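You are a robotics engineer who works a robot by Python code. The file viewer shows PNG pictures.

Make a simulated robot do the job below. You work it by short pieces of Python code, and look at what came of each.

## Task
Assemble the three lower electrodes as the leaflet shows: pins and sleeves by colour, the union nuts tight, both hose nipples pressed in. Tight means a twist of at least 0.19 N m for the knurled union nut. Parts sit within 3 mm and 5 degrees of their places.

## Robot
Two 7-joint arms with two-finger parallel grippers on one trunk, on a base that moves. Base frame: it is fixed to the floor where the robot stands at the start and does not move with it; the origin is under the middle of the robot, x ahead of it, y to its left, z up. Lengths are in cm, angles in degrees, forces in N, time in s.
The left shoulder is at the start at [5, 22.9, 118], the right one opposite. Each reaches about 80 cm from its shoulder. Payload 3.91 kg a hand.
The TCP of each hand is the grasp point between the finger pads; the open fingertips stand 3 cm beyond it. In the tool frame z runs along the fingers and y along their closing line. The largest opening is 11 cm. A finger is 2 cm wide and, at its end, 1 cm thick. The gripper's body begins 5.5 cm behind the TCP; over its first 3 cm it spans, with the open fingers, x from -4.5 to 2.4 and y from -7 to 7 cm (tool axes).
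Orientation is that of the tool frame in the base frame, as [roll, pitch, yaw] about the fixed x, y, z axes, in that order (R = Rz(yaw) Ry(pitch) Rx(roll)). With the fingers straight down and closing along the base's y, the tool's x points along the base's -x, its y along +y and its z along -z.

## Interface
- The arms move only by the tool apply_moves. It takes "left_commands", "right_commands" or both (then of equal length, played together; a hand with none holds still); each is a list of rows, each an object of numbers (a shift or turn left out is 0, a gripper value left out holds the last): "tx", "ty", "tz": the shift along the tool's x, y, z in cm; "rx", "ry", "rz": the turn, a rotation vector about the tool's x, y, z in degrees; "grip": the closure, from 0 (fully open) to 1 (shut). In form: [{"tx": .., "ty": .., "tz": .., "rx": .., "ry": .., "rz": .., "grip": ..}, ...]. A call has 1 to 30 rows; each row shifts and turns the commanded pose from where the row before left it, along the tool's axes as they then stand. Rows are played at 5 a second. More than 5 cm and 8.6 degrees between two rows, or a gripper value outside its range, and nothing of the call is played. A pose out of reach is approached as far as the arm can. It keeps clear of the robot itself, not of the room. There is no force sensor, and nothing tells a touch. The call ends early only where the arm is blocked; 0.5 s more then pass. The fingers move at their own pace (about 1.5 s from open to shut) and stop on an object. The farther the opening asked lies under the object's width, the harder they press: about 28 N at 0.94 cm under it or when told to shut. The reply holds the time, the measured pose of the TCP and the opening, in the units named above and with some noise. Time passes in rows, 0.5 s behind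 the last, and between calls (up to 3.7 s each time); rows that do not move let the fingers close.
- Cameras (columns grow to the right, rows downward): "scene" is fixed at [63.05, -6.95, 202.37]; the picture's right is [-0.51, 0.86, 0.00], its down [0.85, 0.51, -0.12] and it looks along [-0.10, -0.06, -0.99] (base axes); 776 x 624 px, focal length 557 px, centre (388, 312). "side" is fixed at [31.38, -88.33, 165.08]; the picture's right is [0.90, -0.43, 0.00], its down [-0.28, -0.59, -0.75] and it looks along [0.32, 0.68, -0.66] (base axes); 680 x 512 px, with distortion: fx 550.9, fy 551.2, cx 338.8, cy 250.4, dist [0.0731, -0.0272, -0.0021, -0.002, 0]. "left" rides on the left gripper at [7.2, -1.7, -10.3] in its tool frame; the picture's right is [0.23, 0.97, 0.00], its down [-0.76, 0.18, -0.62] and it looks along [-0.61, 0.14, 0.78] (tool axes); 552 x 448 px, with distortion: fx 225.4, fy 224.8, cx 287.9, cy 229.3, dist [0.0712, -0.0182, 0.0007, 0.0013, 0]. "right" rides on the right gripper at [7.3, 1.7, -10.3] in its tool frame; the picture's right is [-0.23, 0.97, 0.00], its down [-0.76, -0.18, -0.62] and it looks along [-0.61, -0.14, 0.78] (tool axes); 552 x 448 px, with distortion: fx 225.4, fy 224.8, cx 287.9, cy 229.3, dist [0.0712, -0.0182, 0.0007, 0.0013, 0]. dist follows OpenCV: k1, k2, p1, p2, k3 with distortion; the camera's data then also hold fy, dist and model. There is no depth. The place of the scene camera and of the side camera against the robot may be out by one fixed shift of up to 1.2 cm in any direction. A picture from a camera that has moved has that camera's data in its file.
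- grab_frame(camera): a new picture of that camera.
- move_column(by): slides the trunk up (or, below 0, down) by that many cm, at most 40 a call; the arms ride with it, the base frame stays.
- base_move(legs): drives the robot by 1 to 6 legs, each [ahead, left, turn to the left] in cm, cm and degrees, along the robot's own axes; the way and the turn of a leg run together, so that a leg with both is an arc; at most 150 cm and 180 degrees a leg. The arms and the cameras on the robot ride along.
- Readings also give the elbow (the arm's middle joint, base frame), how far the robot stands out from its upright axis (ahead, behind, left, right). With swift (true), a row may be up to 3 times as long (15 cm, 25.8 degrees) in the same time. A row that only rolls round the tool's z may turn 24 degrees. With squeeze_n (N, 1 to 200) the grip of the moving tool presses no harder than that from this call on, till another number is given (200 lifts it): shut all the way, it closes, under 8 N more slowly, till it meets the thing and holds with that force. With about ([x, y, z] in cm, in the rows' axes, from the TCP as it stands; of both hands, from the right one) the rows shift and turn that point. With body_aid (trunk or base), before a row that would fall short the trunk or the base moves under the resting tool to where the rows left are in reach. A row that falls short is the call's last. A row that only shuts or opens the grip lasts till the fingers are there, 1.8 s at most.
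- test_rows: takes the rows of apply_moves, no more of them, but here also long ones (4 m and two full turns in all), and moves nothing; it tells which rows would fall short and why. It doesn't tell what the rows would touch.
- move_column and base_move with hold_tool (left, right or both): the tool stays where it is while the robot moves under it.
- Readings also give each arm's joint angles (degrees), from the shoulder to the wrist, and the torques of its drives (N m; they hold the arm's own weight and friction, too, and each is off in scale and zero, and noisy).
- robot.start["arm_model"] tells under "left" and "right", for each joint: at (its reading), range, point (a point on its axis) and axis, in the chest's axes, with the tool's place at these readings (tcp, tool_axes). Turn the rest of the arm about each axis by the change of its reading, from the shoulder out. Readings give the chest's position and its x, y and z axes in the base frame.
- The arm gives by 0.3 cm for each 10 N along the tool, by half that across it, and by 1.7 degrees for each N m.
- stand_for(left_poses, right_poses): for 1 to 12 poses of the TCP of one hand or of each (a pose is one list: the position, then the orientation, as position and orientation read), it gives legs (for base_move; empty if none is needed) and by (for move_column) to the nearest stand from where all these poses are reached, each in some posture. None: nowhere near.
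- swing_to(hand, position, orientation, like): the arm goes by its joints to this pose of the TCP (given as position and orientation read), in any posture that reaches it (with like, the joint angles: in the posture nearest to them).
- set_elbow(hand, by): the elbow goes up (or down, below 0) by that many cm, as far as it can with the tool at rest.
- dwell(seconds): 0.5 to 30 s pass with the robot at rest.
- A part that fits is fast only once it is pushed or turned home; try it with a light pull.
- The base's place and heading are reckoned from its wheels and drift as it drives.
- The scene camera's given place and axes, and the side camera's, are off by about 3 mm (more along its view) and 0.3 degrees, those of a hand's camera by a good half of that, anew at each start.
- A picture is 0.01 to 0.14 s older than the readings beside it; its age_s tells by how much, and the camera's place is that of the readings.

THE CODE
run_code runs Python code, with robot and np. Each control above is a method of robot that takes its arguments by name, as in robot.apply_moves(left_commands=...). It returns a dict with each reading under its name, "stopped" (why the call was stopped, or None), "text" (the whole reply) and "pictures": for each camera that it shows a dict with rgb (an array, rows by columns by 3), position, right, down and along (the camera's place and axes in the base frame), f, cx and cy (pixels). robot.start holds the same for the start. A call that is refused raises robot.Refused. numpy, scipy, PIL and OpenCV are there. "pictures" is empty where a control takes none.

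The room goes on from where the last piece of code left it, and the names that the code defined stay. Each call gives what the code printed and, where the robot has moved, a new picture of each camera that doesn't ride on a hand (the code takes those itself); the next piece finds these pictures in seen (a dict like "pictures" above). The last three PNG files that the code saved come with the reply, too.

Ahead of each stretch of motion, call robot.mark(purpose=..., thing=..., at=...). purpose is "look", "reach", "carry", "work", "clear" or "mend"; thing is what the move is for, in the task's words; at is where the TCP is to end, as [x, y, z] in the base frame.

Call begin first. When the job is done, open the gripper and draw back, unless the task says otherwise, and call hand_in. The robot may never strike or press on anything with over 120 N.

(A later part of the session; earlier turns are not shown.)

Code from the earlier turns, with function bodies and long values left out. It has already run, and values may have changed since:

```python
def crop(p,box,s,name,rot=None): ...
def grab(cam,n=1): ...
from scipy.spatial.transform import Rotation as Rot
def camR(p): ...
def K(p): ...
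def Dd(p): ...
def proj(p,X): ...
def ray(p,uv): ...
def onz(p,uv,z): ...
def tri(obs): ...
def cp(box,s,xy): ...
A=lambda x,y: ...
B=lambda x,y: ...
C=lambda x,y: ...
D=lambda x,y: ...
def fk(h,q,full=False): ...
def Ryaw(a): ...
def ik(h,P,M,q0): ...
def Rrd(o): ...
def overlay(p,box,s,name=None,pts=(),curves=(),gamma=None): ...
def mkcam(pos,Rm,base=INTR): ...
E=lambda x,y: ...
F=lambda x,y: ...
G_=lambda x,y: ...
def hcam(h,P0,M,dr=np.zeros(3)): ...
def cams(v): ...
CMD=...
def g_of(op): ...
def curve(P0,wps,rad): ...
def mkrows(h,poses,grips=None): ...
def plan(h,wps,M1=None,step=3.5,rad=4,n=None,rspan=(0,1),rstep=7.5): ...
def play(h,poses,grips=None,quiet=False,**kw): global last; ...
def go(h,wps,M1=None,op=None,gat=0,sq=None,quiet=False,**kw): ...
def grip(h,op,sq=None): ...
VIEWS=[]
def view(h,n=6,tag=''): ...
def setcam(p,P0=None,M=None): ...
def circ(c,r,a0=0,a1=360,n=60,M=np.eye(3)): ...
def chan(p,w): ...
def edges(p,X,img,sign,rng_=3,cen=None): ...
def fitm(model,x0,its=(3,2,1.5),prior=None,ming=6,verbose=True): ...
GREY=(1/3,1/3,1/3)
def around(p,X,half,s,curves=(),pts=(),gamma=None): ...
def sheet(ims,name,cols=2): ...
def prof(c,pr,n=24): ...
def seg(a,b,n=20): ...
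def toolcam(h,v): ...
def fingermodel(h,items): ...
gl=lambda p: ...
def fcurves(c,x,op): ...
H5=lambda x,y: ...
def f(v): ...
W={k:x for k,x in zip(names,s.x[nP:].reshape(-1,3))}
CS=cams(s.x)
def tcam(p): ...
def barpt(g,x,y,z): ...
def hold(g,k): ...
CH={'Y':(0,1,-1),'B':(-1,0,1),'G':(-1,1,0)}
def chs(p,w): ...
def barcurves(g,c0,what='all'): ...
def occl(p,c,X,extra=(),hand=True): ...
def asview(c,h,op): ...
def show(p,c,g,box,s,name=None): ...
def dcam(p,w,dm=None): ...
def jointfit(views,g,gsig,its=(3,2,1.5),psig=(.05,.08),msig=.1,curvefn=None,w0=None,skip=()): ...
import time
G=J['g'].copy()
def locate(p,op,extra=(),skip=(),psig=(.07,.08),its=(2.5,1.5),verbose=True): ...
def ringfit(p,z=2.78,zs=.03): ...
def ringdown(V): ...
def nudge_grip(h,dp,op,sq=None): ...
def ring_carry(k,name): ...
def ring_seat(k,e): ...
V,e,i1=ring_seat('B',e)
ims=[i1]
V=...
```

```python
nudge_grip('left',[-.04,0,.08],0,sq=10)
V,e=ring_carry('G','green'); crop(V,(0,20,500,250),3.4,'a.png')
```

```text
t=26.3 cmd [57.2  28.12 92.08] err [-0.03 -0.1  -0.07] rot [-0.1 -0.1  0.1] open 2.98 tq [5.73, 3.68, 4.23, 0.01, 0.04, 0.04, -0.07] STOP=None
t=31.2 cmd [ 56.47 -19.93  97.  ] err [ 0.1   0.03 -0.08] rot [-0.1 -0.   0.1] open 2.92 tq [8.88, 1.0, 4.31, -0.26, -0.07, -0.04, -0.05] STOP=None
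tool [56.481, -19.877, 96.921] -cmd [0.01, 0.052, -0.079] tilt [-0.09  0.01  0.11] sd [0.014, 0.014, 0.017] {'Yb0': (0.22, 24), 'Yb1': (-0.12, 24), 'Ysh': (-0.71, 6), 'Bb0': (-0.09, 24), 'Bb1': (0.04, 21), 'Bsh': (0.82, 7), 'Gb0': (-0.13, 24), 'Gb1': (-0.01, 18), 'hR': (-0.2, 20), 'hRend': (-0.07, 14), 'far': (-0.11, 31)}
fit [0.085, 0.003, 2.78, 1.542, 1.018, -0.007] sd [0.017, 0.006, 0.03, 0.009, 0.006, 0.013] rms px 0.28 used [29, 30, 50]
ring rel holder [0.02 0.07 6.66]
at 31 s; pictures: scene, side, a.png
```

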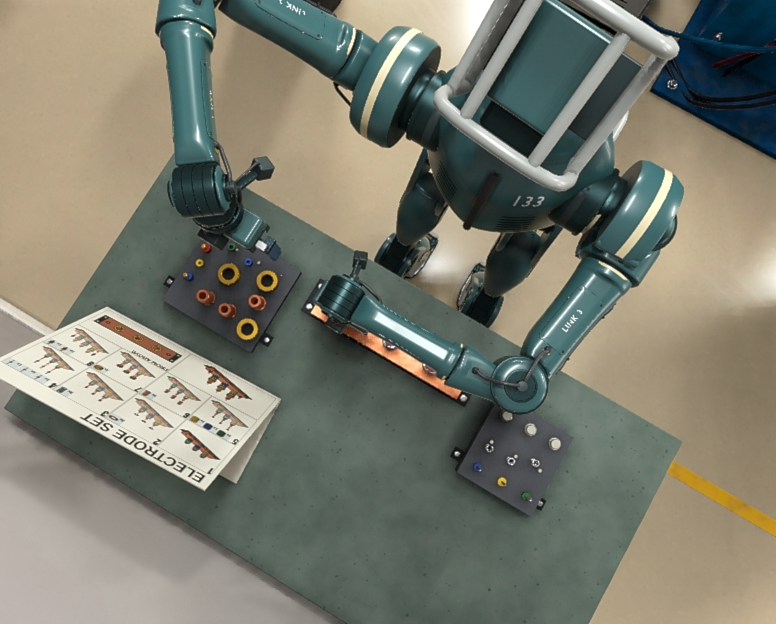

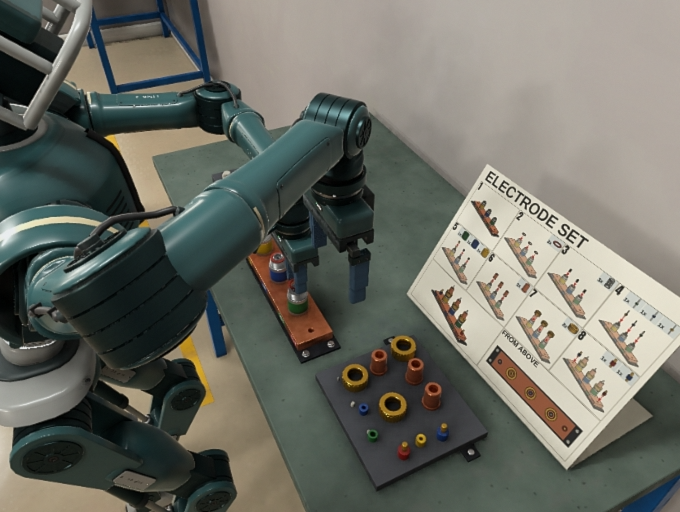

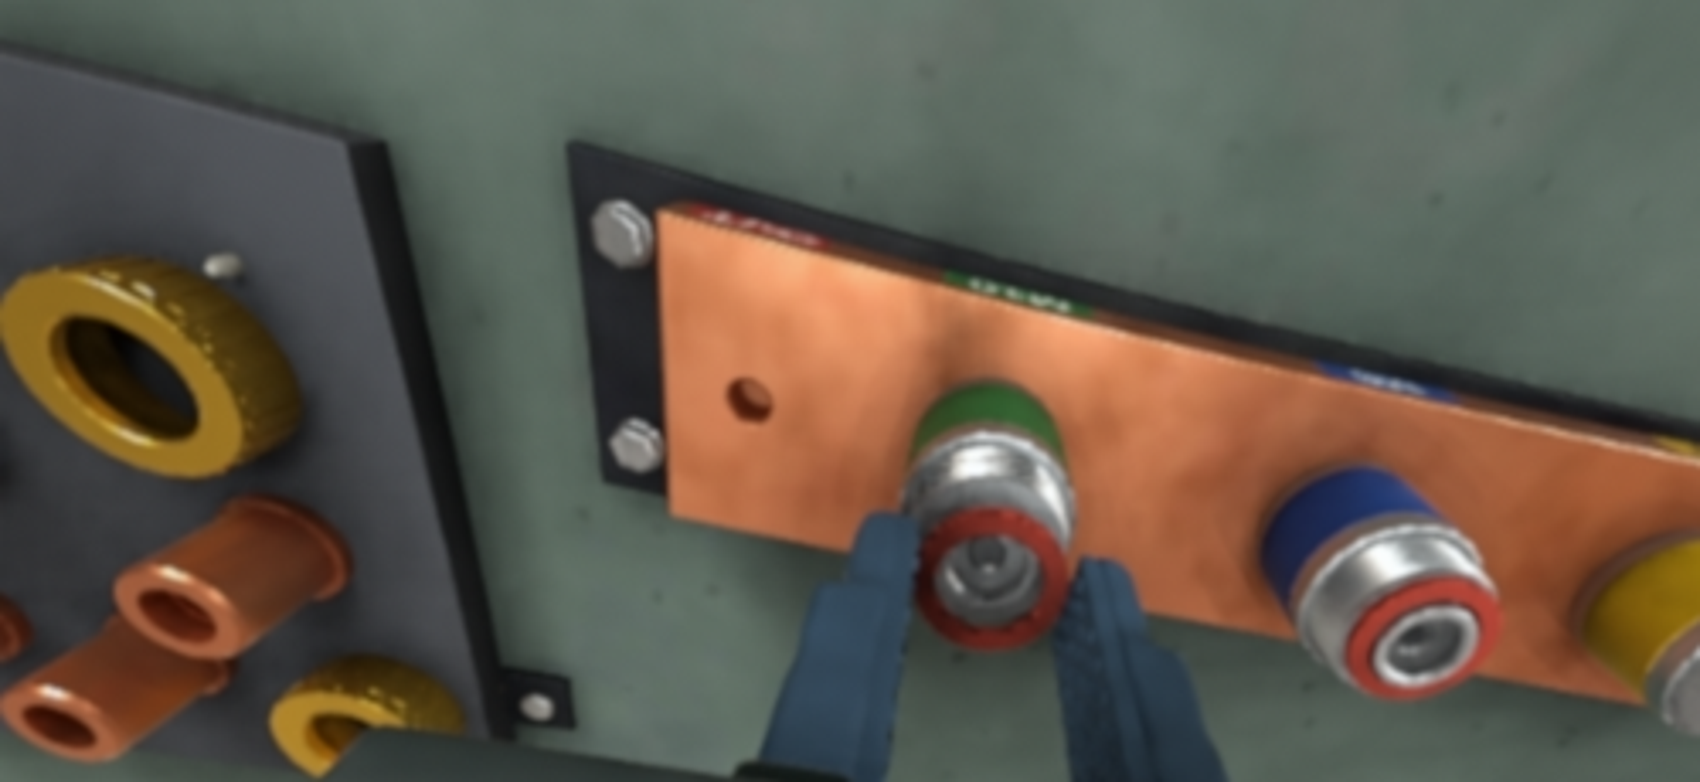

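```python
V,e,i1=ring_seat('G',e+[0,0,-.03]); ims=[i1]
if np.hypot(*e[:2])<.1 and e[2]<5.85:
    robot.mark(purpose='clear',thing='O-ring on the green holder',at=[56.4,-19.9,98.5])
    grip('left',3.9); V=setcam(view('left',4,'ring3 released')); ims.append(around(V,hold(G,'G')+[0,0,5.4],40,8))
sheet(ims,'a.png')
print([(i,v['tag']) for i,v in enumerate(VIEWS)])
ims=[]
for k in('sp1','sp2','sp3'):
    c=W[k]; cv=[circ(c,.62,n=16),circ([c[0],c[1],88.3],.62,n=16)]
    for p,hf,s_ in((CS['V0'],24,8),(CS['VY'],24,8),(CS['S'],12,16),(CS['T'],12,16)): ims.append(around(p,c-[0,0,1],hf,s_,cv))
sheet(ims,'b.png',4)
```

```text
t=32.5 cmd [ 56.45 -20.    96.01] err [-0.03  0.08 -0.2 ] rot [-0.1 -0.1  0.2] open 2.92 tq [8.65, -0.69, 4.32, 0.29, 0.5, -0.05, -0.03] STOP=None
tool [56.436, -19.928, 95.928] -cmd [-0.011, 0.071, -0.084] tilt [-0.04 -0.06  0.16] sd [0.013, 0.013, 0.016] {'Yb0': (0.15, 24), 'Yb1': (-0.09, 24), 'Bb0': (0.13, 24), 'Bb1': (0.05, 21), 'Bsh': (0.86, 9), 'Gb0': (-0.16, 24), 'Gb1': (0.0, 18), 'hR': (-0.17, 20), 'hRend': (-0.07, 14), 'far': (-0.05, 30)}
fit [0.046, 0.006, 2.78, 1.532, 1.072, -0.055] sd [0.017, 0.006, 0.03, 0.01, 0.006, 0.018] rms px 0.44 used [30, 30, 50]
ring rel holder [0.02 0.02 5.66]
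t=33.1 cmd [ 56.45 -20.    96.01] err [-0.11 -0.16 -0.13] rot [-0.1 -0.2  0.1] open 3.92 tq [8.69, 0.35, 4.46, -0.02, 0.04, 0.0, -0.04] STOP=None
[(0, 'ring1 hover'), (1, 'ring1 down'), (2, 'ring1 gripped'), (3, 'ring1 over Y'), (4, 'ring1 on Y'), (5, 'ring1 released'), (6, 'ring2 down'), (7, 'ring over B'), (8, 'ring on B'), (9, 'ring2 released'), (10, 'ring3 down'), (11, 'ring over G'), (12, 'ring on G'), (13, 'ring3 released')]
at 33 s; pictures: scene, side, a.png, b.png
```

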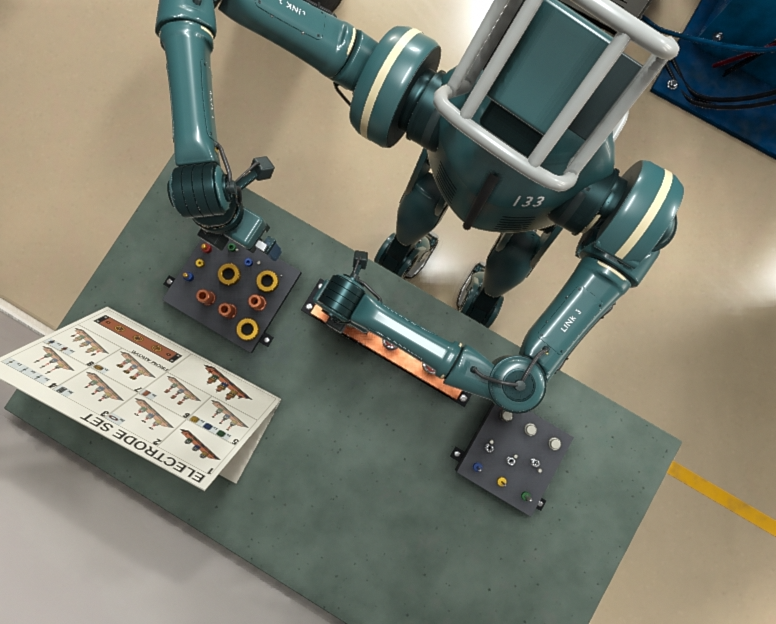

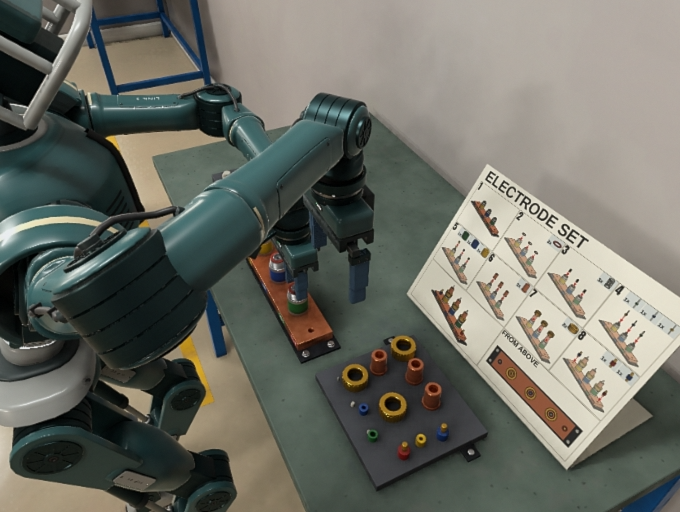

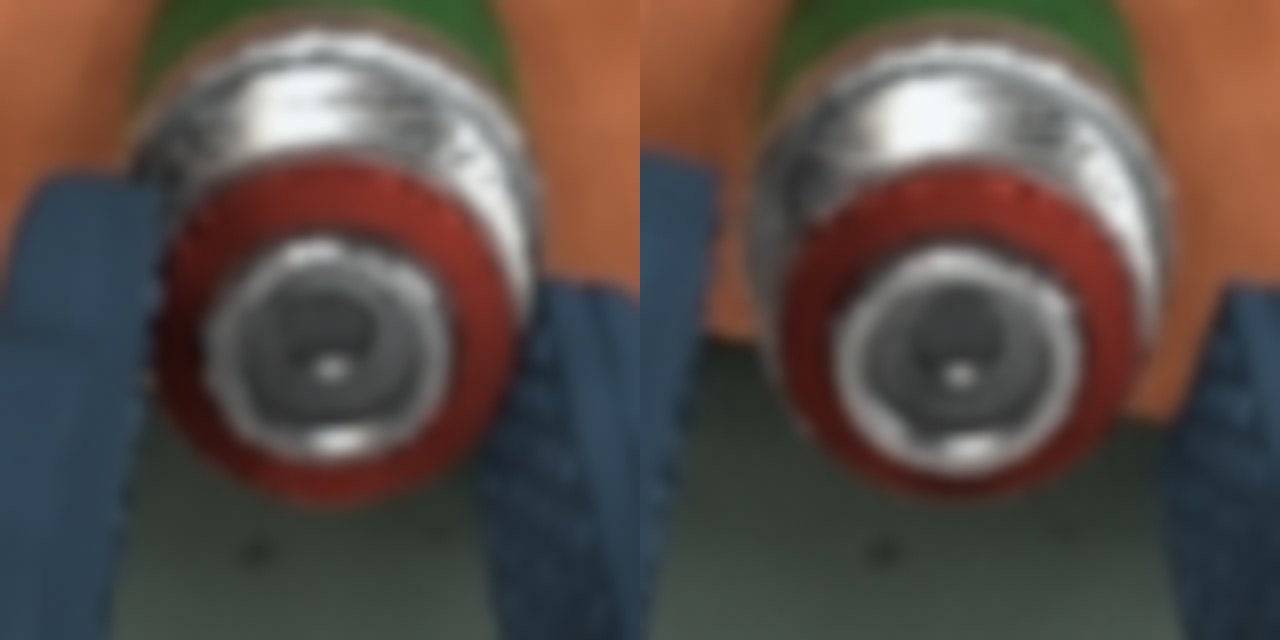

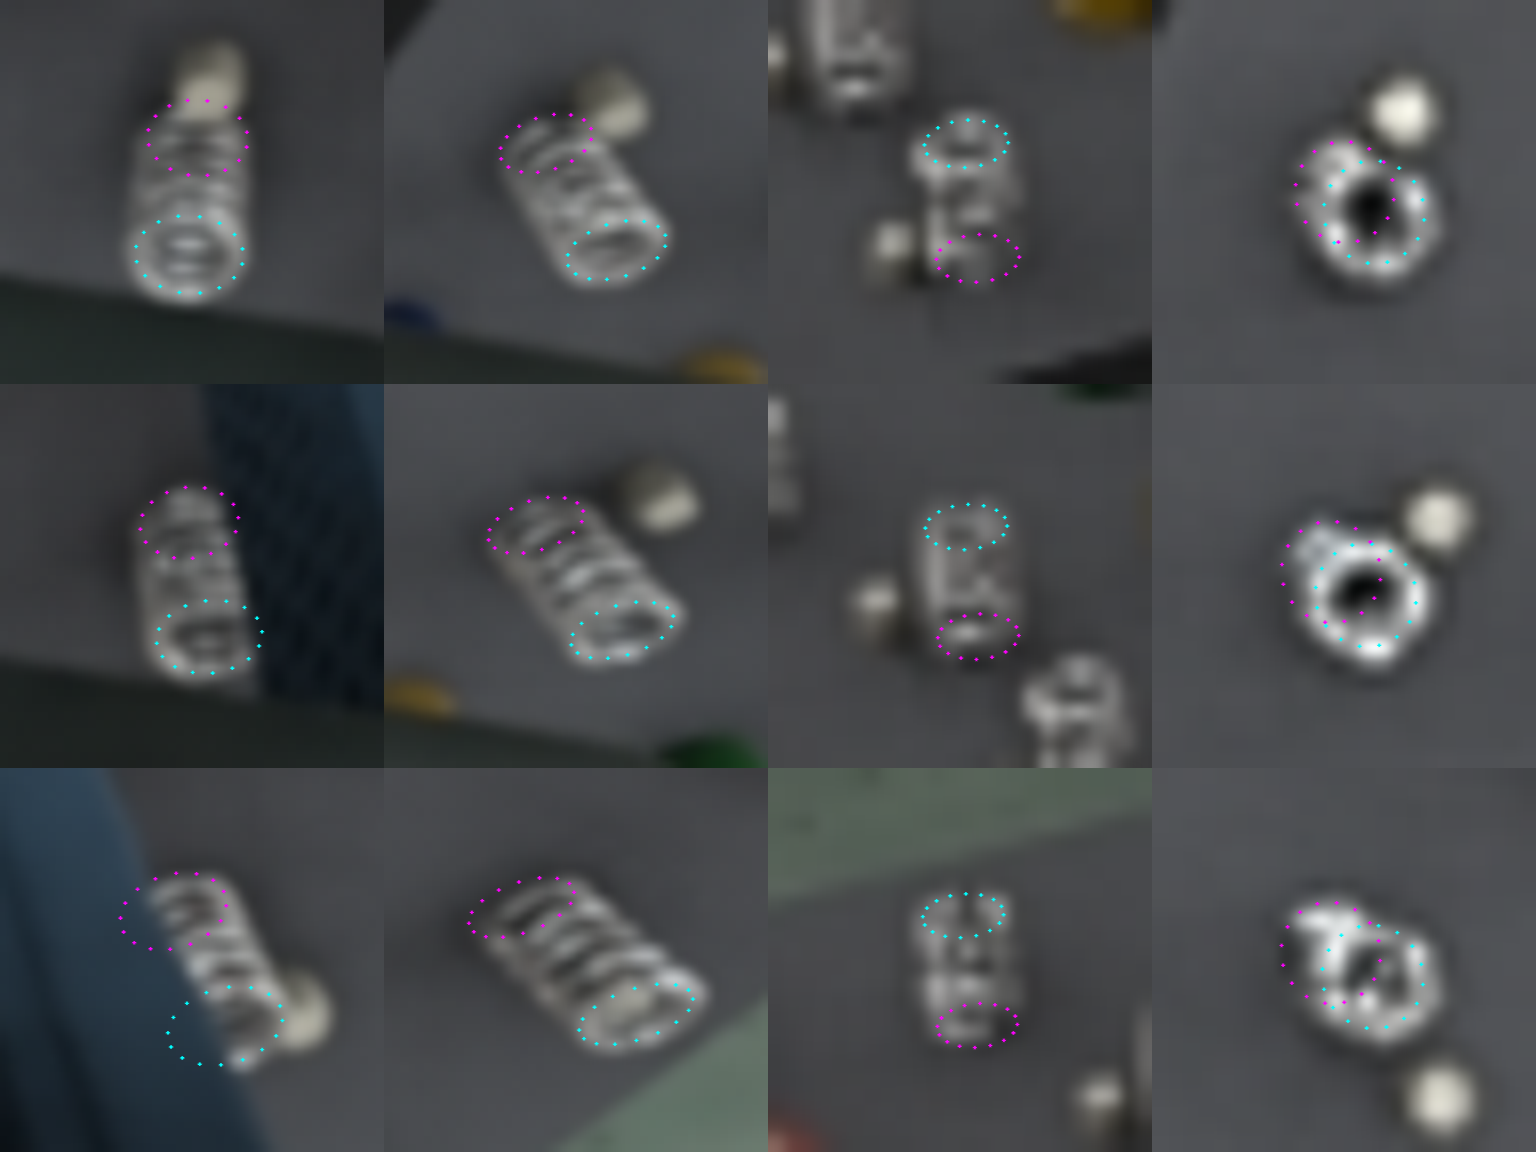

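```python
def unaround(p,X,half,s,xy):
    c=proj(p,X)[0].round().astype(int); return cp((c[0]-half,c[1]-half),s,xy)
for k,ob in (('sp1',[('V0',24,8,(207,103)),('VY',24,8,(238,117)),('S',12,16,(123,240)),('T',12,16,(251,110))]),('sp2',[('VY',24,8,(286,128)),('S',12,16,(109,214)),('T',12,16,(286,134))]),('sp3',[('V0',24,8,(297,252)),('S',12,16,(331,326)),('T',12,16,(289,330))])):
    print(k,tri([(CS[n],unaround(CS[n],W[k]-[0,0,1],hf,s_,xy)) for n,hf,s_,xy in ob]))
robot.mark(purpose='reach',thing='first spring',at=[64.7,17.2,92.3])
P=CMD['left'][0]; go('left',[[P[0],P[1],100],[64.72,17.2,98.5],[64.72,17.2,94.3]],rad=3.5,step=4,op=2.6,gat=.25)
V=setcam(view('left',8,'spring1 hover')); crop(V,(170,80,470,260),6,'a.png')
```

```text
sp1 (array([63.38, 17.19, 89.07]), [array([ 0.4, -0.5]), array([-0. ,  0.4]), array([ 0.2, -0.1]), array([-0. , -0.2])])
sp2 (array([63.35, 22.76, 89.01]), [array([ 0.1, -0.2]), array([ 0.2, -0.1]), array([ 0.1, -0.1])])
sp3 (array([64.28, 28.96, 86.23]), [array([-6.6, -9.6]), array([-3.3, -4.2]), array([-2.8,  3.9])])
t=36.7 cmd [64.72 17.2  94.3 ] err [-0.03  0.05 -0.18] rot [-0.2  0.1 -0.1] open 2.59 tq [8.51, 2.74, 4.52, -0.06, 0.1, 0.02, -0.1] STOP=None
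at 37 s; pictures: scene, side, a.png
```

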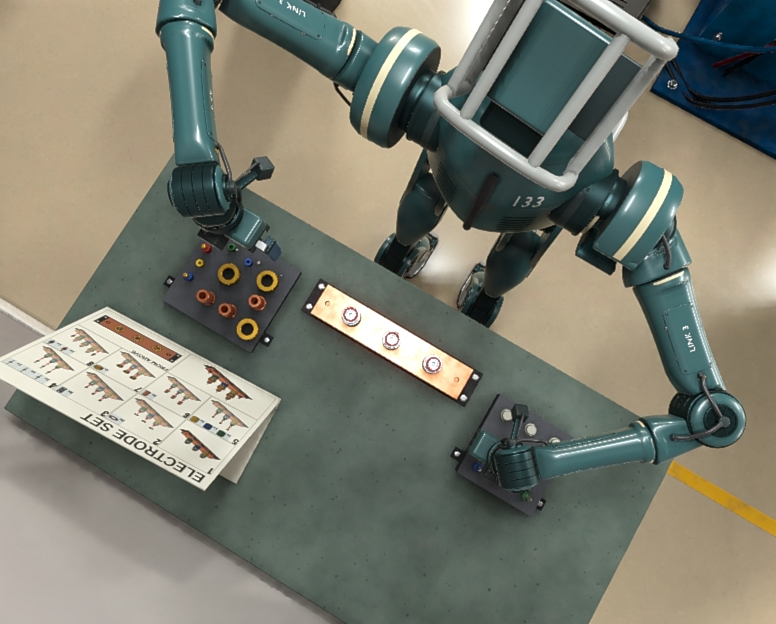

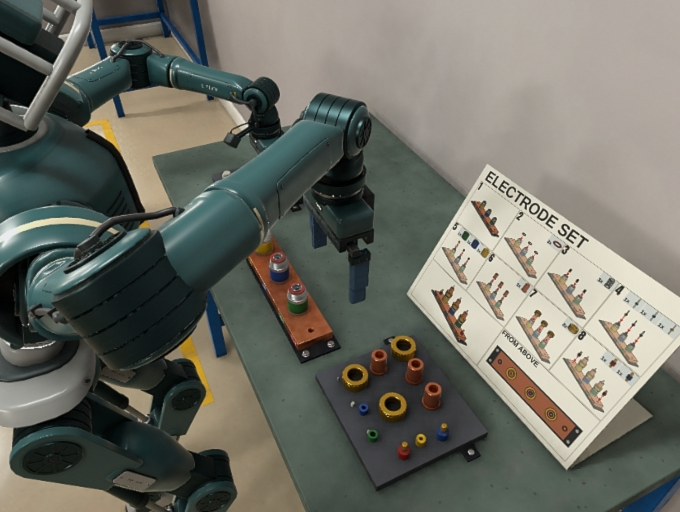

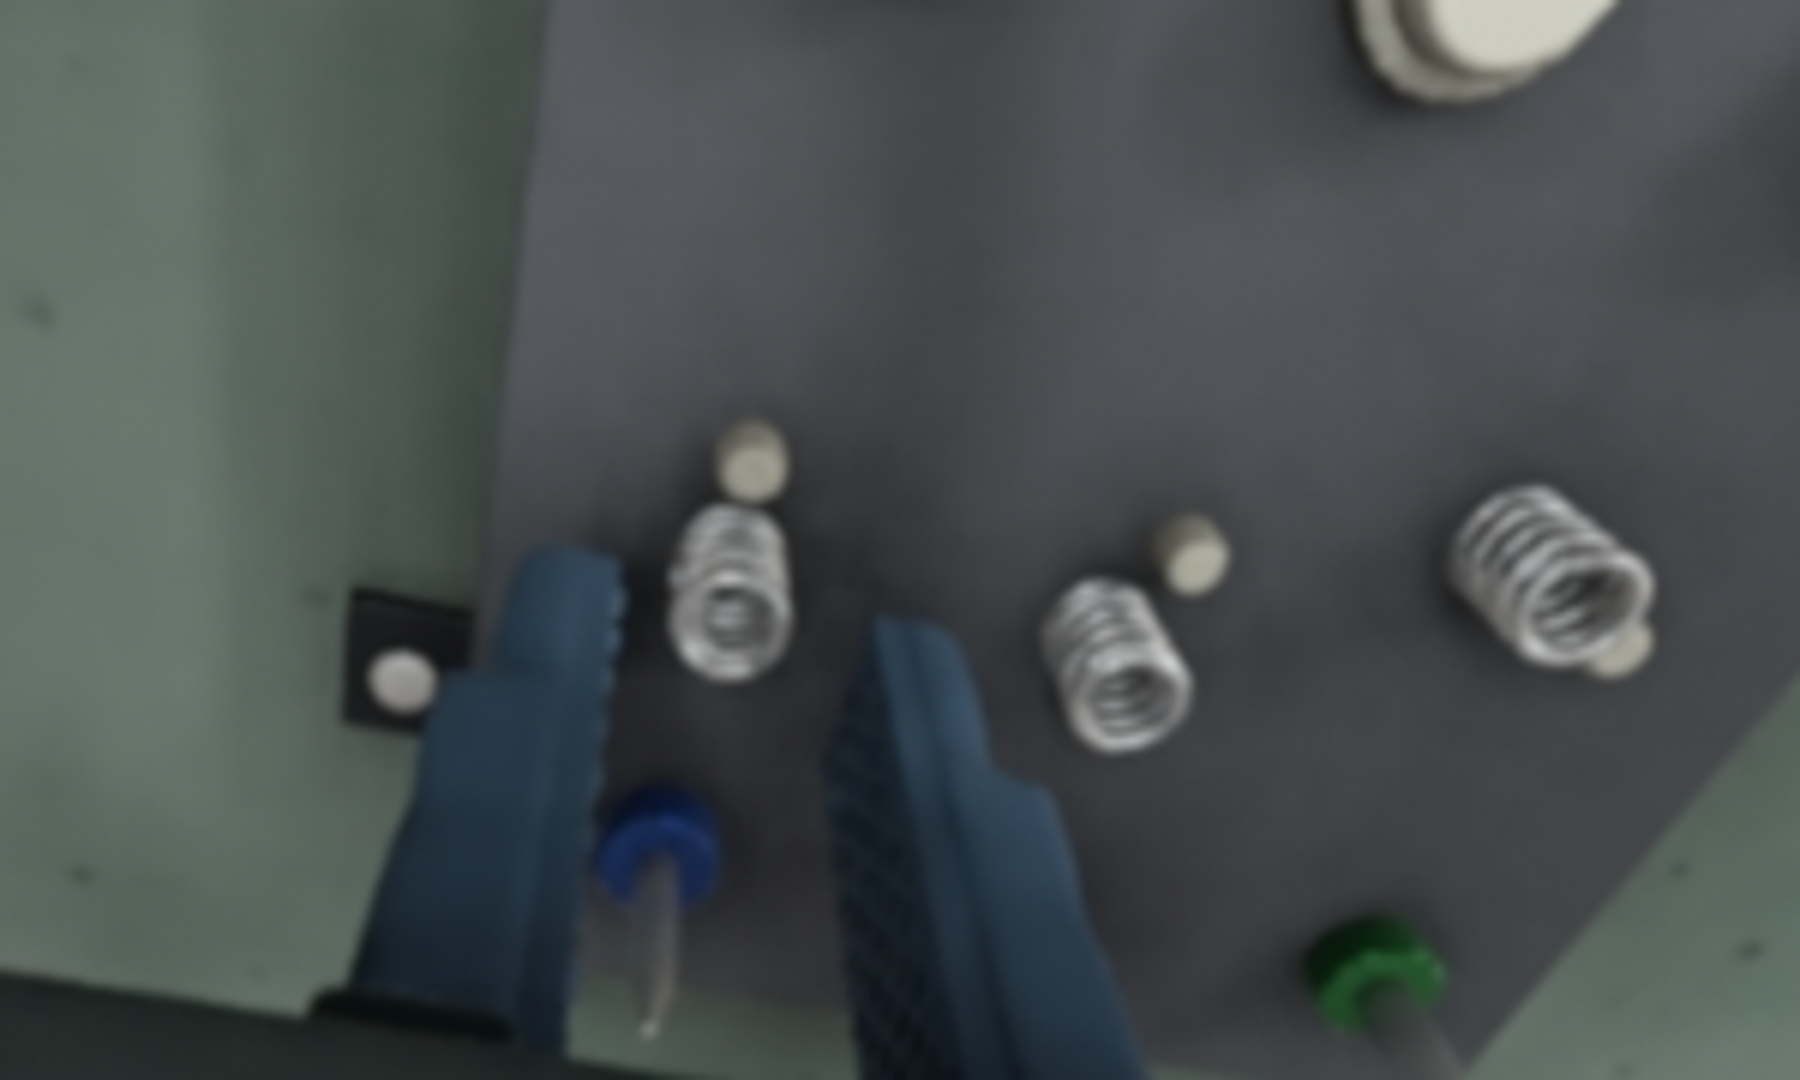

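```python
def cylsil(c0,b,r,z0,z1,b0=None,M=np.eye(3),n=14,frac=.85):
    "silhouette pieces of an upright cylinder with base point b seen from c0 (angles from nominal b0)"
    b=np.array(b,float); b0=b if b0 is None else np.array(b0,float); dv=M.T@(c0-b0)
    a=np.degrees(np.arctan2(dv[1],dv[0])); ha=np.degrees(np.arccos(min(.95,r/max(1e-6,np.hypot(*dv[:2]))))); ez=M[:,2]
    up=1 if dv[2]>0 else -1
    out={}
    for nm,aa in(('l',a+ha),('r',a-ha)):
        e=M@np.array([np.cos(np.radians(aa)),np.sin(np.radians(aa)),0])*r; out[nm]=(seg(b+e+ez*(z0+.1*(z1-z0)),b+e+ez*(z1-.1*(z1-z0)),8),b+ez*(z0+z1)/2)
    out['b']=(circ(b+ez*z0,r,a-ha*frac,a+ha*frac,n,M),b+ez*z0); out['t']=(circ(b+ez*z1,r,a+180-(180-ha)*frac,a+180+(180-ha)*frac,n+4,M),b+ez*z1)
    return out
# tray parameters after the 16 of the bar
TN=['tx','ty','tz','tyaw','tp','pegr','pegz','sx','spr','spz','spR','spH','s1x','s1y','s2x','s2y','s3x','s3y','px','cr','czB','czY','czG']
t0_=np.array([57.30,22.68,88.28,.008,5.5,.9,1.5,6.05,.37,.8,.68,2.1,64.68,17.25,64.67,22.12,62.5,26.4,11.8,.72,.85,1.0,.75])
def traypt(t,x,y,z): return barpt(t,x,y,z)
PINY={'B':-1,'Y':0,'G':1}
def traycurves(t,c0):
    out=[]
    for i in(-1,0,1):
        b=traypt(t,0,i*t[4],t[6]); a=np.degrees(np.arctan2(*(c0-traypt(t0_,0,i*5.5,0))[1::-1]))
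        out.append(('peg%d'%(i+2),circ(b,t[5],n=36),(0,.5,.5),-1,b))
        b=traypt(t,t[7],i*t[4],0.); s_=cylsil(c0,b,t[8],0,t[9],traypt(t0_,6.05,i*5.5,0.))
        out.append(('sp%dt'%(i+2),s_['t'][0],GREY,-1,s_['t'][1]))
    for i in range(3):
        b=np.r_[t[12+2*i:14+2*i],t[2]]; s_=cylsil(c0,b,t[10],0,t[11],np.r_[t0_[12+2*i:14+2*i],t0_[2]])
        for k in'lrbt': out.append(('S%d%s'%(i+1,k),s_[k][0],GREY,-1,s_[k][1]))
    for j,k in enumerate('BYG'):
        b=traypt(t,t[18],PINY[k]*t[4],0.); s_=cylsil(c0,b,t[19],0,t[20+j],traypt(t0_,11.8,PINY[k]*5.5,0.))
        for q in'lrbt': out.append(('C%s%s'%(k,q),s_[q][0],CH[k],-1,s_[q][1]))
    return out
def allcurves(g,c0): return barcurves(g[:16],c0)+traycurves(g[16:],c0)
def show2(p,c,g,box,s,name=None,fn=None):
    cv=[]
    for nm,X,w,sg_,cen in (fn or allcurves)(g,c['position']):
        ok=occl(p,c,X,p.get('extra',()))
        if ok.any(): cv.append(proj(c,X[ok]))
    return overlay(p,box,s,name,curves=cv)
V['op']=2.6; VS1=V
show2(V,V,np.r_[G,t0_],(170,20,520,270),5,'a.png');None
```

```text
at 37 s; pictures: a.png
```

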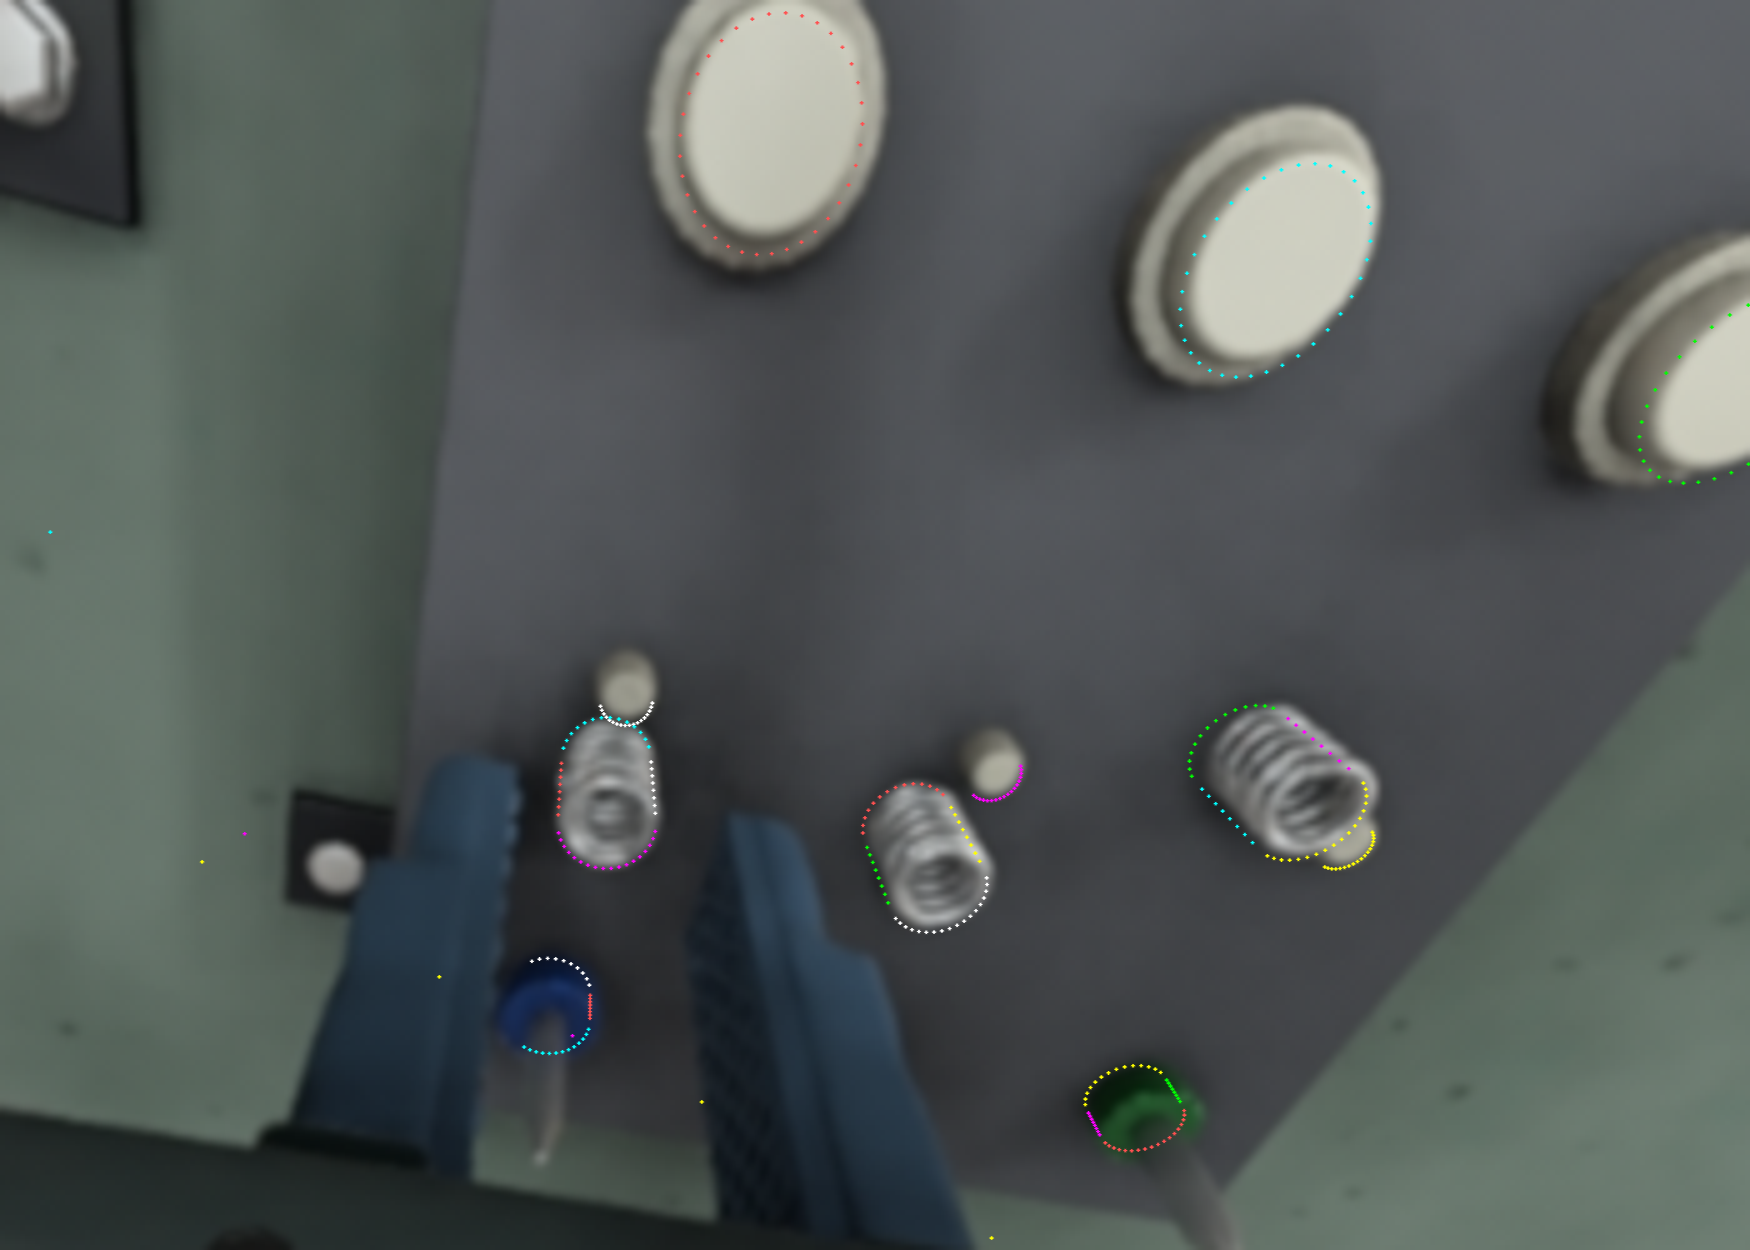

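```python
_occl=occl
def occl(p,c,X,extra=(),hand=True):
    cc=(X-c['position'])@camR(c).T; ok=(cc[:,2]>1)&(np.hypot(cc[:,0],cc[:,1])<1.55*cc[:,2])
    if ok.any(): ok[ok]=_occl(p,c,X[ok],extra,hand)
    return ok
t0_[19]=.85; t0_[0]=57.25; t0_[7]=6.08; t0_[17]=26.47
TV={'L1':asview(CS['L1'],'left',11),'S':dict(CS['S'],psig=(.3,.2),skip=('hL','hLend')),'T':dict(CS['T'],psig=(.4,.2),skip=[k+q for k in 'YBG' for q in('b0','b1','sh')]+['hL','hR']+['S%d%s'%(i,q) for i in(1,2,3) for q in 'lrb'])}
for n_,i,op,ex in(('V0',0,4.5,()),('V1',1,3.9,()),('VY',3,2.95,[(0,0,1.75,2.4,3.1)]),('r2',6,3.9,()),('r3',10,3.9,()),('VS1',14,2.6,())):
    v_=setcam(VIEWS[i]); v_['op']=op; v_['extra']=ex; v_['psig']=(.06,.06); v_['skip']=('sp3t','sp1t') if i!=14 else ('sp3t',); TV[n_]=v_
gs_=[.0]*16+[.2,.2,.1,.01,.02,.1,.2,.1,.1,.1,.1,.2]+[.2]*6+[.1,.1,.2,.2,.2]
t0=time.time(); J=jointfit(TV,np.r_[G,t0_],gs_,its=(3,1.5),curvefn=allcurves,msig=.03); print(time.time()-t0)
print(dict(zip(TN,J['g'][16:].round(3).tolist()))); print(J['sd'][:J['nf']].round(3).tolist()); print(np.degrees(J['dm']))
for n in TV: print(n,J['w'][n][:3],np.degrees(J['w'][n][3:]),{k:v[0] for k,v in J['info'][n].items()})
show2(VS1,J['cams']['VS1'],J['g'],(170,20,520,270),5,'a.png');None
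```

```text
83.73426628112793
{'tx': 57.184, 'ty': 22.589, 'tz': 88.554, 'tyaw': 0.009, 'tp': 5.504, 'pegr': 0.872, 'pegz': 1.255, 'sx': 6.101, 'spr': 0.293, 'spz': 0.611, 'spR': 0.682, 'spH': 1.867, 's1x': 64.62, 's1y': 17.18, 's2x': 64.543, 's2y': 22.027, 's3x': 62.402, 's3y': 26.382, 'px': 11.81, 'cr': 0.83, 'czB': 0.732, 'czY': 0.681, 'czG': 0.709}
[0.015, 0.019, 0.028, 0.001, 0.008, 0.003, 0.021, 0.017, 0.017, 0.033, 0.006, 0.023, 0.022, 0.018, 0.022, 0.024, 0.021, 0.029, 0.018, 0.009, 0.057, 0.071, 0.044]
[-0.01 -0.01  0.   -0.    0.    0.  ]
L1 [ 0.01 -0.01  0.  ] [ 0.    0.01 -0.03] {'Yb0': -0.04, 'Yb1': 0.03, 'Ysh': -0.13, 'Bb0': -0.16, 'Bb1': -0.28, 'Bsh': -0.14, 'Gb0': -0.31, 'Gb1': -0.59, 'Gsh': -0.03, 'hL': 0.08, 'hLend': -0.06, 'hR': 0.4, 'hRend': -0.31, 'far': -0.08, 'peg1': -0.26, 'peg2': -0.17, 'peg3': -0.21, 'sp3t': -0.02, 'S1l': -0.02, 'S1b': -0.02, 'S3l': -0.35, 'S3r': -0.28, 'S3b': -0.33, 'S3t': -0.21, 'CBl': -0.28, 'CBb': 1.04, 'CBt': -0.19, 'CGr': -0.83}
S [ 0.14 -0.07  0.03] [ 0.01  0.08 -0.05] {'Yb0': 0.29, 'Yb1': 0.23, 'Ysh': -0.01, 'Bb0': -0.05, 'Bb1': -0.09, 'Bsh': 0.07, 'Gb0': -0.03, 'Gb1': 0.05, 'Gsh': -0.0, 'hR': 0.14, 'hRend': -0.11, 'far': 0.03, 'peg1': -0.06, 'sp1t': 0.1, 'peg2': -0.01, 'sp2t': 0.08, 'peg3': 0.03, 'sp3t': -0.59, 'S1l': 0.06, 'S1r': -0.08, 'S1b': 0.11, 'S1t': -0.25, 'S2l': -0.13, 'S2r': -0.06, 'S2b': 0.23, 'S2t': 0.21, 'S3l': -0.32, 'S3r': -0.02, 'S3b': -0.25, 'S3t': 0.1, 'CBl': 0.07, 'CBr': 0.05, 'CBb': 1.17, 'CBt': 0.16, 'CYl': 0.17, 'CYr': -0.11, 'CYb': 0.93, 'CYt': -0.07, 'CGl': 0.02, 'CGr': 0.36, 'CGb': 1.01, 'CGt': 0.63}
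T [-0.14 -0.16  0.03] [-0.12 -0.14 -0.55] {'hLend': -0.22, 'hRend': -0.12, 'far': -0.53, 'peg1': -0.12, 'sp1t': 0.23, 'peg2': -0.06, 'sp2t': 0.08, 'peg3': -0.04, 'sp3t': 0.17, 'S1t': -0.06, 'S2t': -0.14, 'S3t': -0.01, 'CBl': 0.14, 'CBr': -0.54, 'CBb': -0.23, 'CBt': -0.31, 'CYl': -0.12, 'CYr': -0.15, 'CYb': 0.02, 'CYt': 0.12, 'CGl': -0.59, 'CGr': 0.09, 'CGb': 0.07, 'CGt': 0.15}
V0 [-0.    0.01 -0.  ] [-0.02 -0.01  0.06] {'Yb0': -0.04, 'Yb1': 0.08, 'hL': 0.0, 'hLend': 0.21, 'far': 0.12, 'peg1': -0.09, 'peg2': -0.05, 'peg3': -0.12, 'S1r': 0.04, 'S1b': 0.08, 'S2b': 0.22}
V1 [0.05 0.04 0.01] [0.01 0.   0.04] {'hL': -0.26, 'hLend': 0.07, 'peg1': -0.19, 'peg2': -0.01, 'peg3': -0.19}
VY [-0.08 -0.01  0.05] [0.02 0.02 0.01] {'Yb0': 0.16, 'Yb1': 0.11, 'Bb0': -0.43, 'Bb1': 0.02, 'Bsh': -0.12, 'Gb0': 0.21, 'Gb1': -0.23, 'hL': 0.06, 'hLend': -0.0, 'far': -0.06, 'peg1': -0.09, 'peg2': -0.16, 'sp2t': 0.03, 'S1l': -0.16, 'S1r': 0.08, 'S1b': -0.24, 'S1t': -0.07, 'S2l': -0.12, 'S2r': 0.0, 'S2b': -0.24, 'S2t': -0.22, 'S3l': -0.11, 'S3r': -0.1, 'S3b': 0.13, 'S3t': -0.13}
r2 [ 0.01  0.08 -0.03] [ 0.02  0.   -0.02] {'peg1': 0.11, 'peg2': -0.14, 'peg3': -0.08}
r3 [ 0.04 -0.03 -0.08] [ 0.02 -0.   -0.01] {'peg1': 0.13, 'peg2': 0.07, 'peg3': -0.11, 'S3b': -0.19}
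VS1 [ 0.02 -0.09  0.  ] [-0.02  0.01 -0.02] {'peg1': 0.41, 'sp1t': -0.21, 'peg2': 0.18, 'sp2t': -0.01, 'peg3': 0.13, 'S1l': -0.41, 'S1r': -0.02, 'S1b': 0.24, 'S1t': 0.04, 'S2l': -0.12, 'S2r': 0.1, 'S2b': 0.02, 'S2t': 0.09, 'S3l': -0.32, 'S3r': 0.04, 'S3b': 0.29, 'S3t': 0.36, 'CBr': -0.05, 'CBb': 0.04, 'CBt': -0.04, 'CGl': 0.04, 'CGr': -0.14, 'CGb': 0.05, 'CGt': -0.26}
at 37 s; pictures: a.png
```

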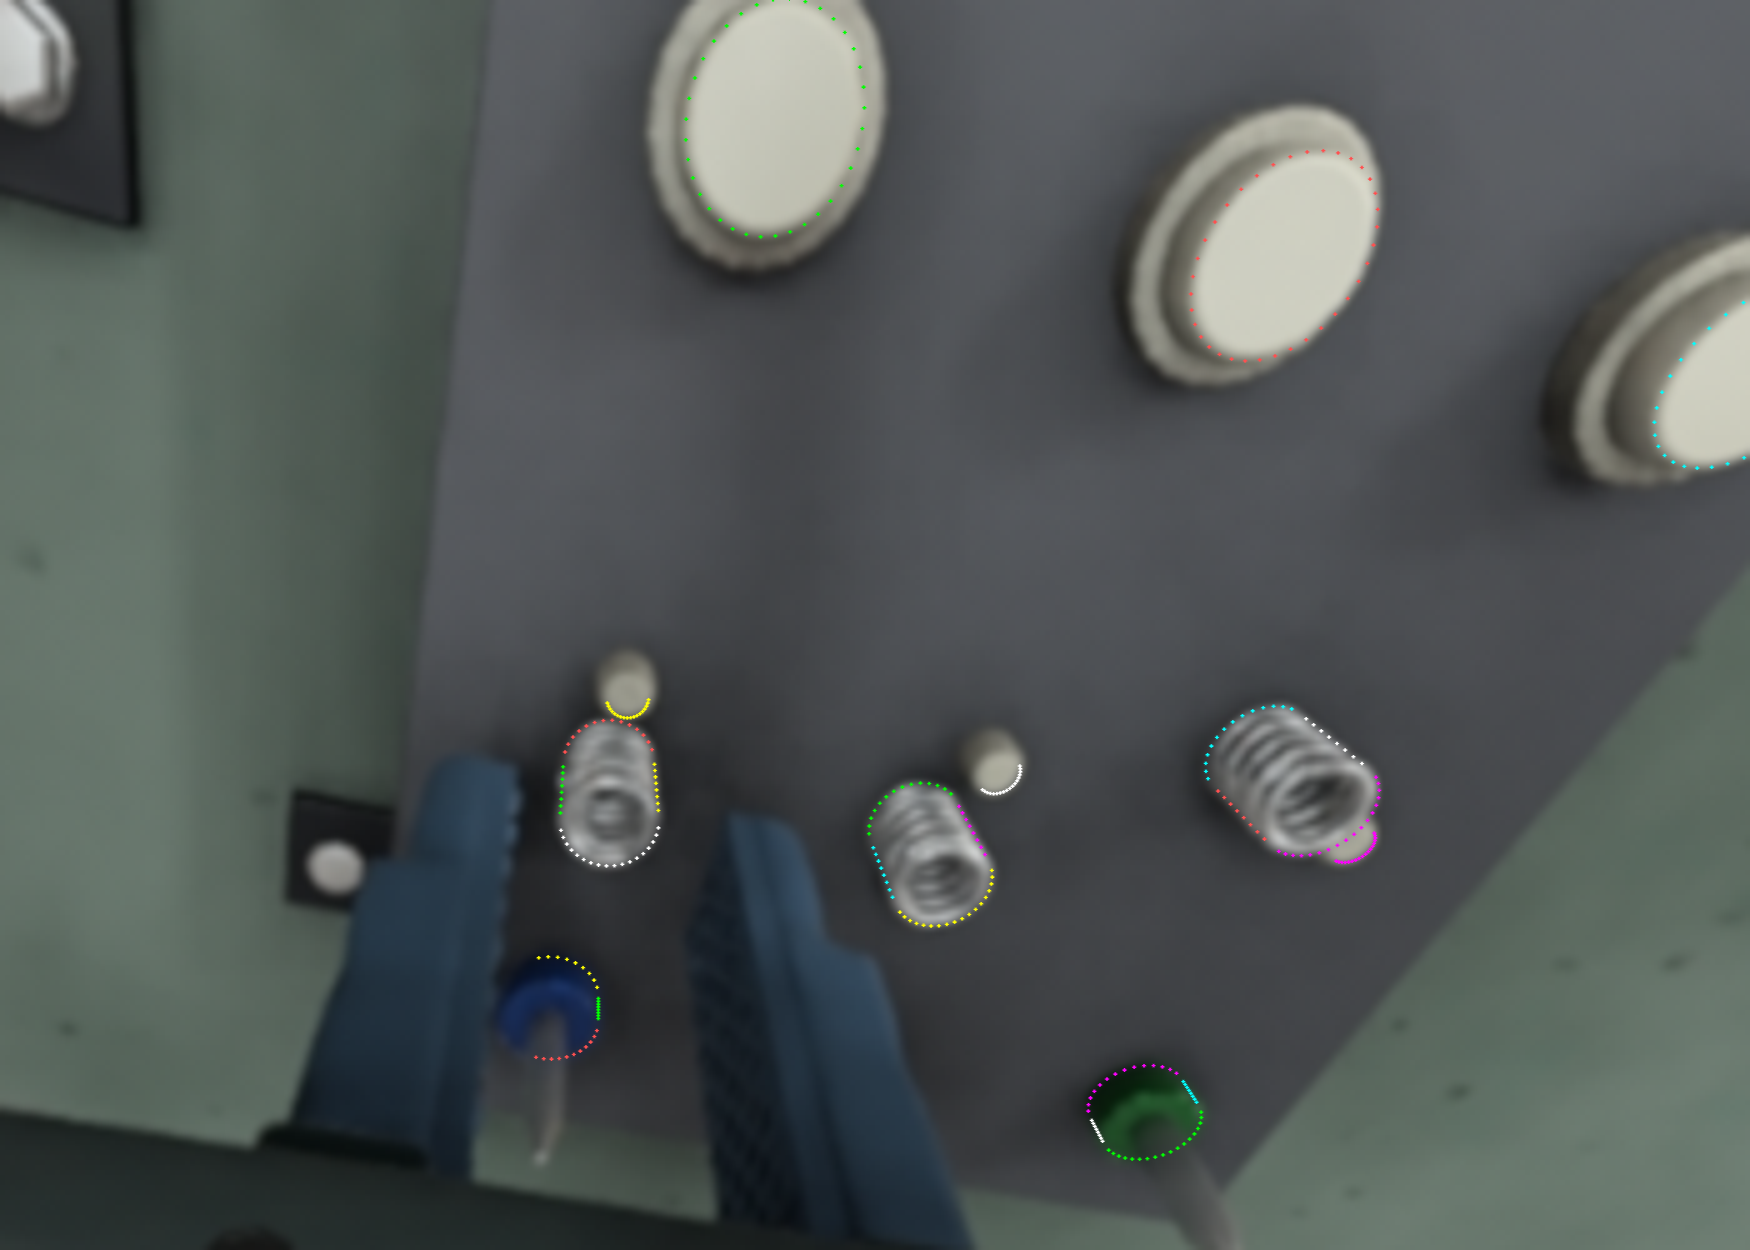

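```python
TR=J['g'][16:].copy(); t0_=TR.copy()
def locate2(p,op,extra=(),skip=(),fn=None,g=None,verbose=True,psig=(.07,.06)):
    setcam(p); p['op']=op; p['extra']=extra; p['psig']=psig
    g=TR if g is None else g
    Jp=jointfit({'v':p},g,[0]*len(g),its=(2.5,1.5),msig=1e-4,skip=skip,curvefn=fn or traycurves); w=Jp['w']['v']
    setcam(p,p['P']+w[:3],Rot.from_rotvec(w[3:]).as_matrix()@p['M'])
    if verbose: print('tool',p['P'].round(3).tolist(),'-cmd',(p['P']-p['cmd'][0]).round(3).tolist(),'tilt',Rot.from_matrix(p['M']@p['cmd'][1].T).as_rotvec(degrees=True),'sd',Jp['sd'][6:9].round(3).tolist(),{k:v[0] for k,v in Jp['info']['v'].items()})
    return p
go('left',[[64.62,17.245,92.39]],step=1.2)
V=locate2(view('left',4,'spring1 down'),2.6,skip=('sp3t',))
print('spring in tool',V['M'].T@(np.r_[TR[12:14],88.31]-V['P']))
i1=around(V,np.r_[TR[12:14],89.3],36,9)
grip('left',0,sq=8)
VG=locate2(view('left',6,'spring1 gripped'),1.3,extra=[(0,0,.9,1.7,4.2)],skip=('sp3t',))
i2=around(VG,np.r_[TR[12:14],89.3],36,9); sheet([i1,i2],'a.png')
print('spring in tool',VG['M'].T@(np.r_[TR[12:14],88.31]-VG['P']))
```

```text
t=37.7 cmd [64.62 17.25 92.39] err [0.22 0.02 0.  ] rot [-0.2  0.1 -0.1] open 2.59 tq [7.87, 1.92, 4.22, -0.38, -0.08, -0.07, -0.03] STOP=None
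tool [64.635, 17.277, 92.377] -cmd [0.015, 0.032, -0.013] tilt [-0.18  0.08 -0.07] sd [0.007, 0.007, 0.013] {'peg1': 0.51, 'sp1t': -0.02, 'peg2': 0.24, 'sp2t': 0.1, 'peg3': 0.22, 'S1l': -0.61, 'S1r': 0.36, 'S1b': 0.14, 'S1t': -0.03, 'S2l': -0.18, 'S2r': -0.0, 'S2b': 0.09, 'S2t': 0.0, 'S3l': -0.33, 'S3r': 0.05, 'S3b': 0.57, 'S3t': 0.37, 'CBr': -0.06, 'CBb': -0.35, 'CBt': 0.01, 'CGl': 0.61, 'CGr': 0.34, 'CGb': 0.07, 'CGt': -0.3}
spring in tool [ 0.01 -0.08  4.07]
t=39.1 cmd [64.62 17.25 92.39] err [ 0.22 -0.01 -0.03] rot [-0.2  0.1 -0.1] open 1.31 tq [8.34, 2.51, 4.29, -0.16, 0.04, 0.0, -0.09] STOP=None
tool [64.645, 17.24, 92.353] -cmd [0.025, -0.005, -0.037] tilt [-0.17  0.08 -0.05] sd [0.007, 0.008, 0.015] {'peg1': 0.35, 'sp1t': -0.17, 'peg2': 0.21, 'sp2t': 0.03, 'peg3': 0.22, 'S2l': -0.18, 'S2r': 0.06, 'S2b': 0.09, 'S2t': 0.01, 'S3l': -0.43, 'S3r': 0.05, 'S3b': 0.45, 'S3t': 0.43, 'CGl': 0.13, 'CGr': 0.35, 'CGb': 0.02, 'CGt': -0.23}
spring in tool [ 0.02 -0.05  4.04]
at 39 s; pictures: scene, side, a.png
```

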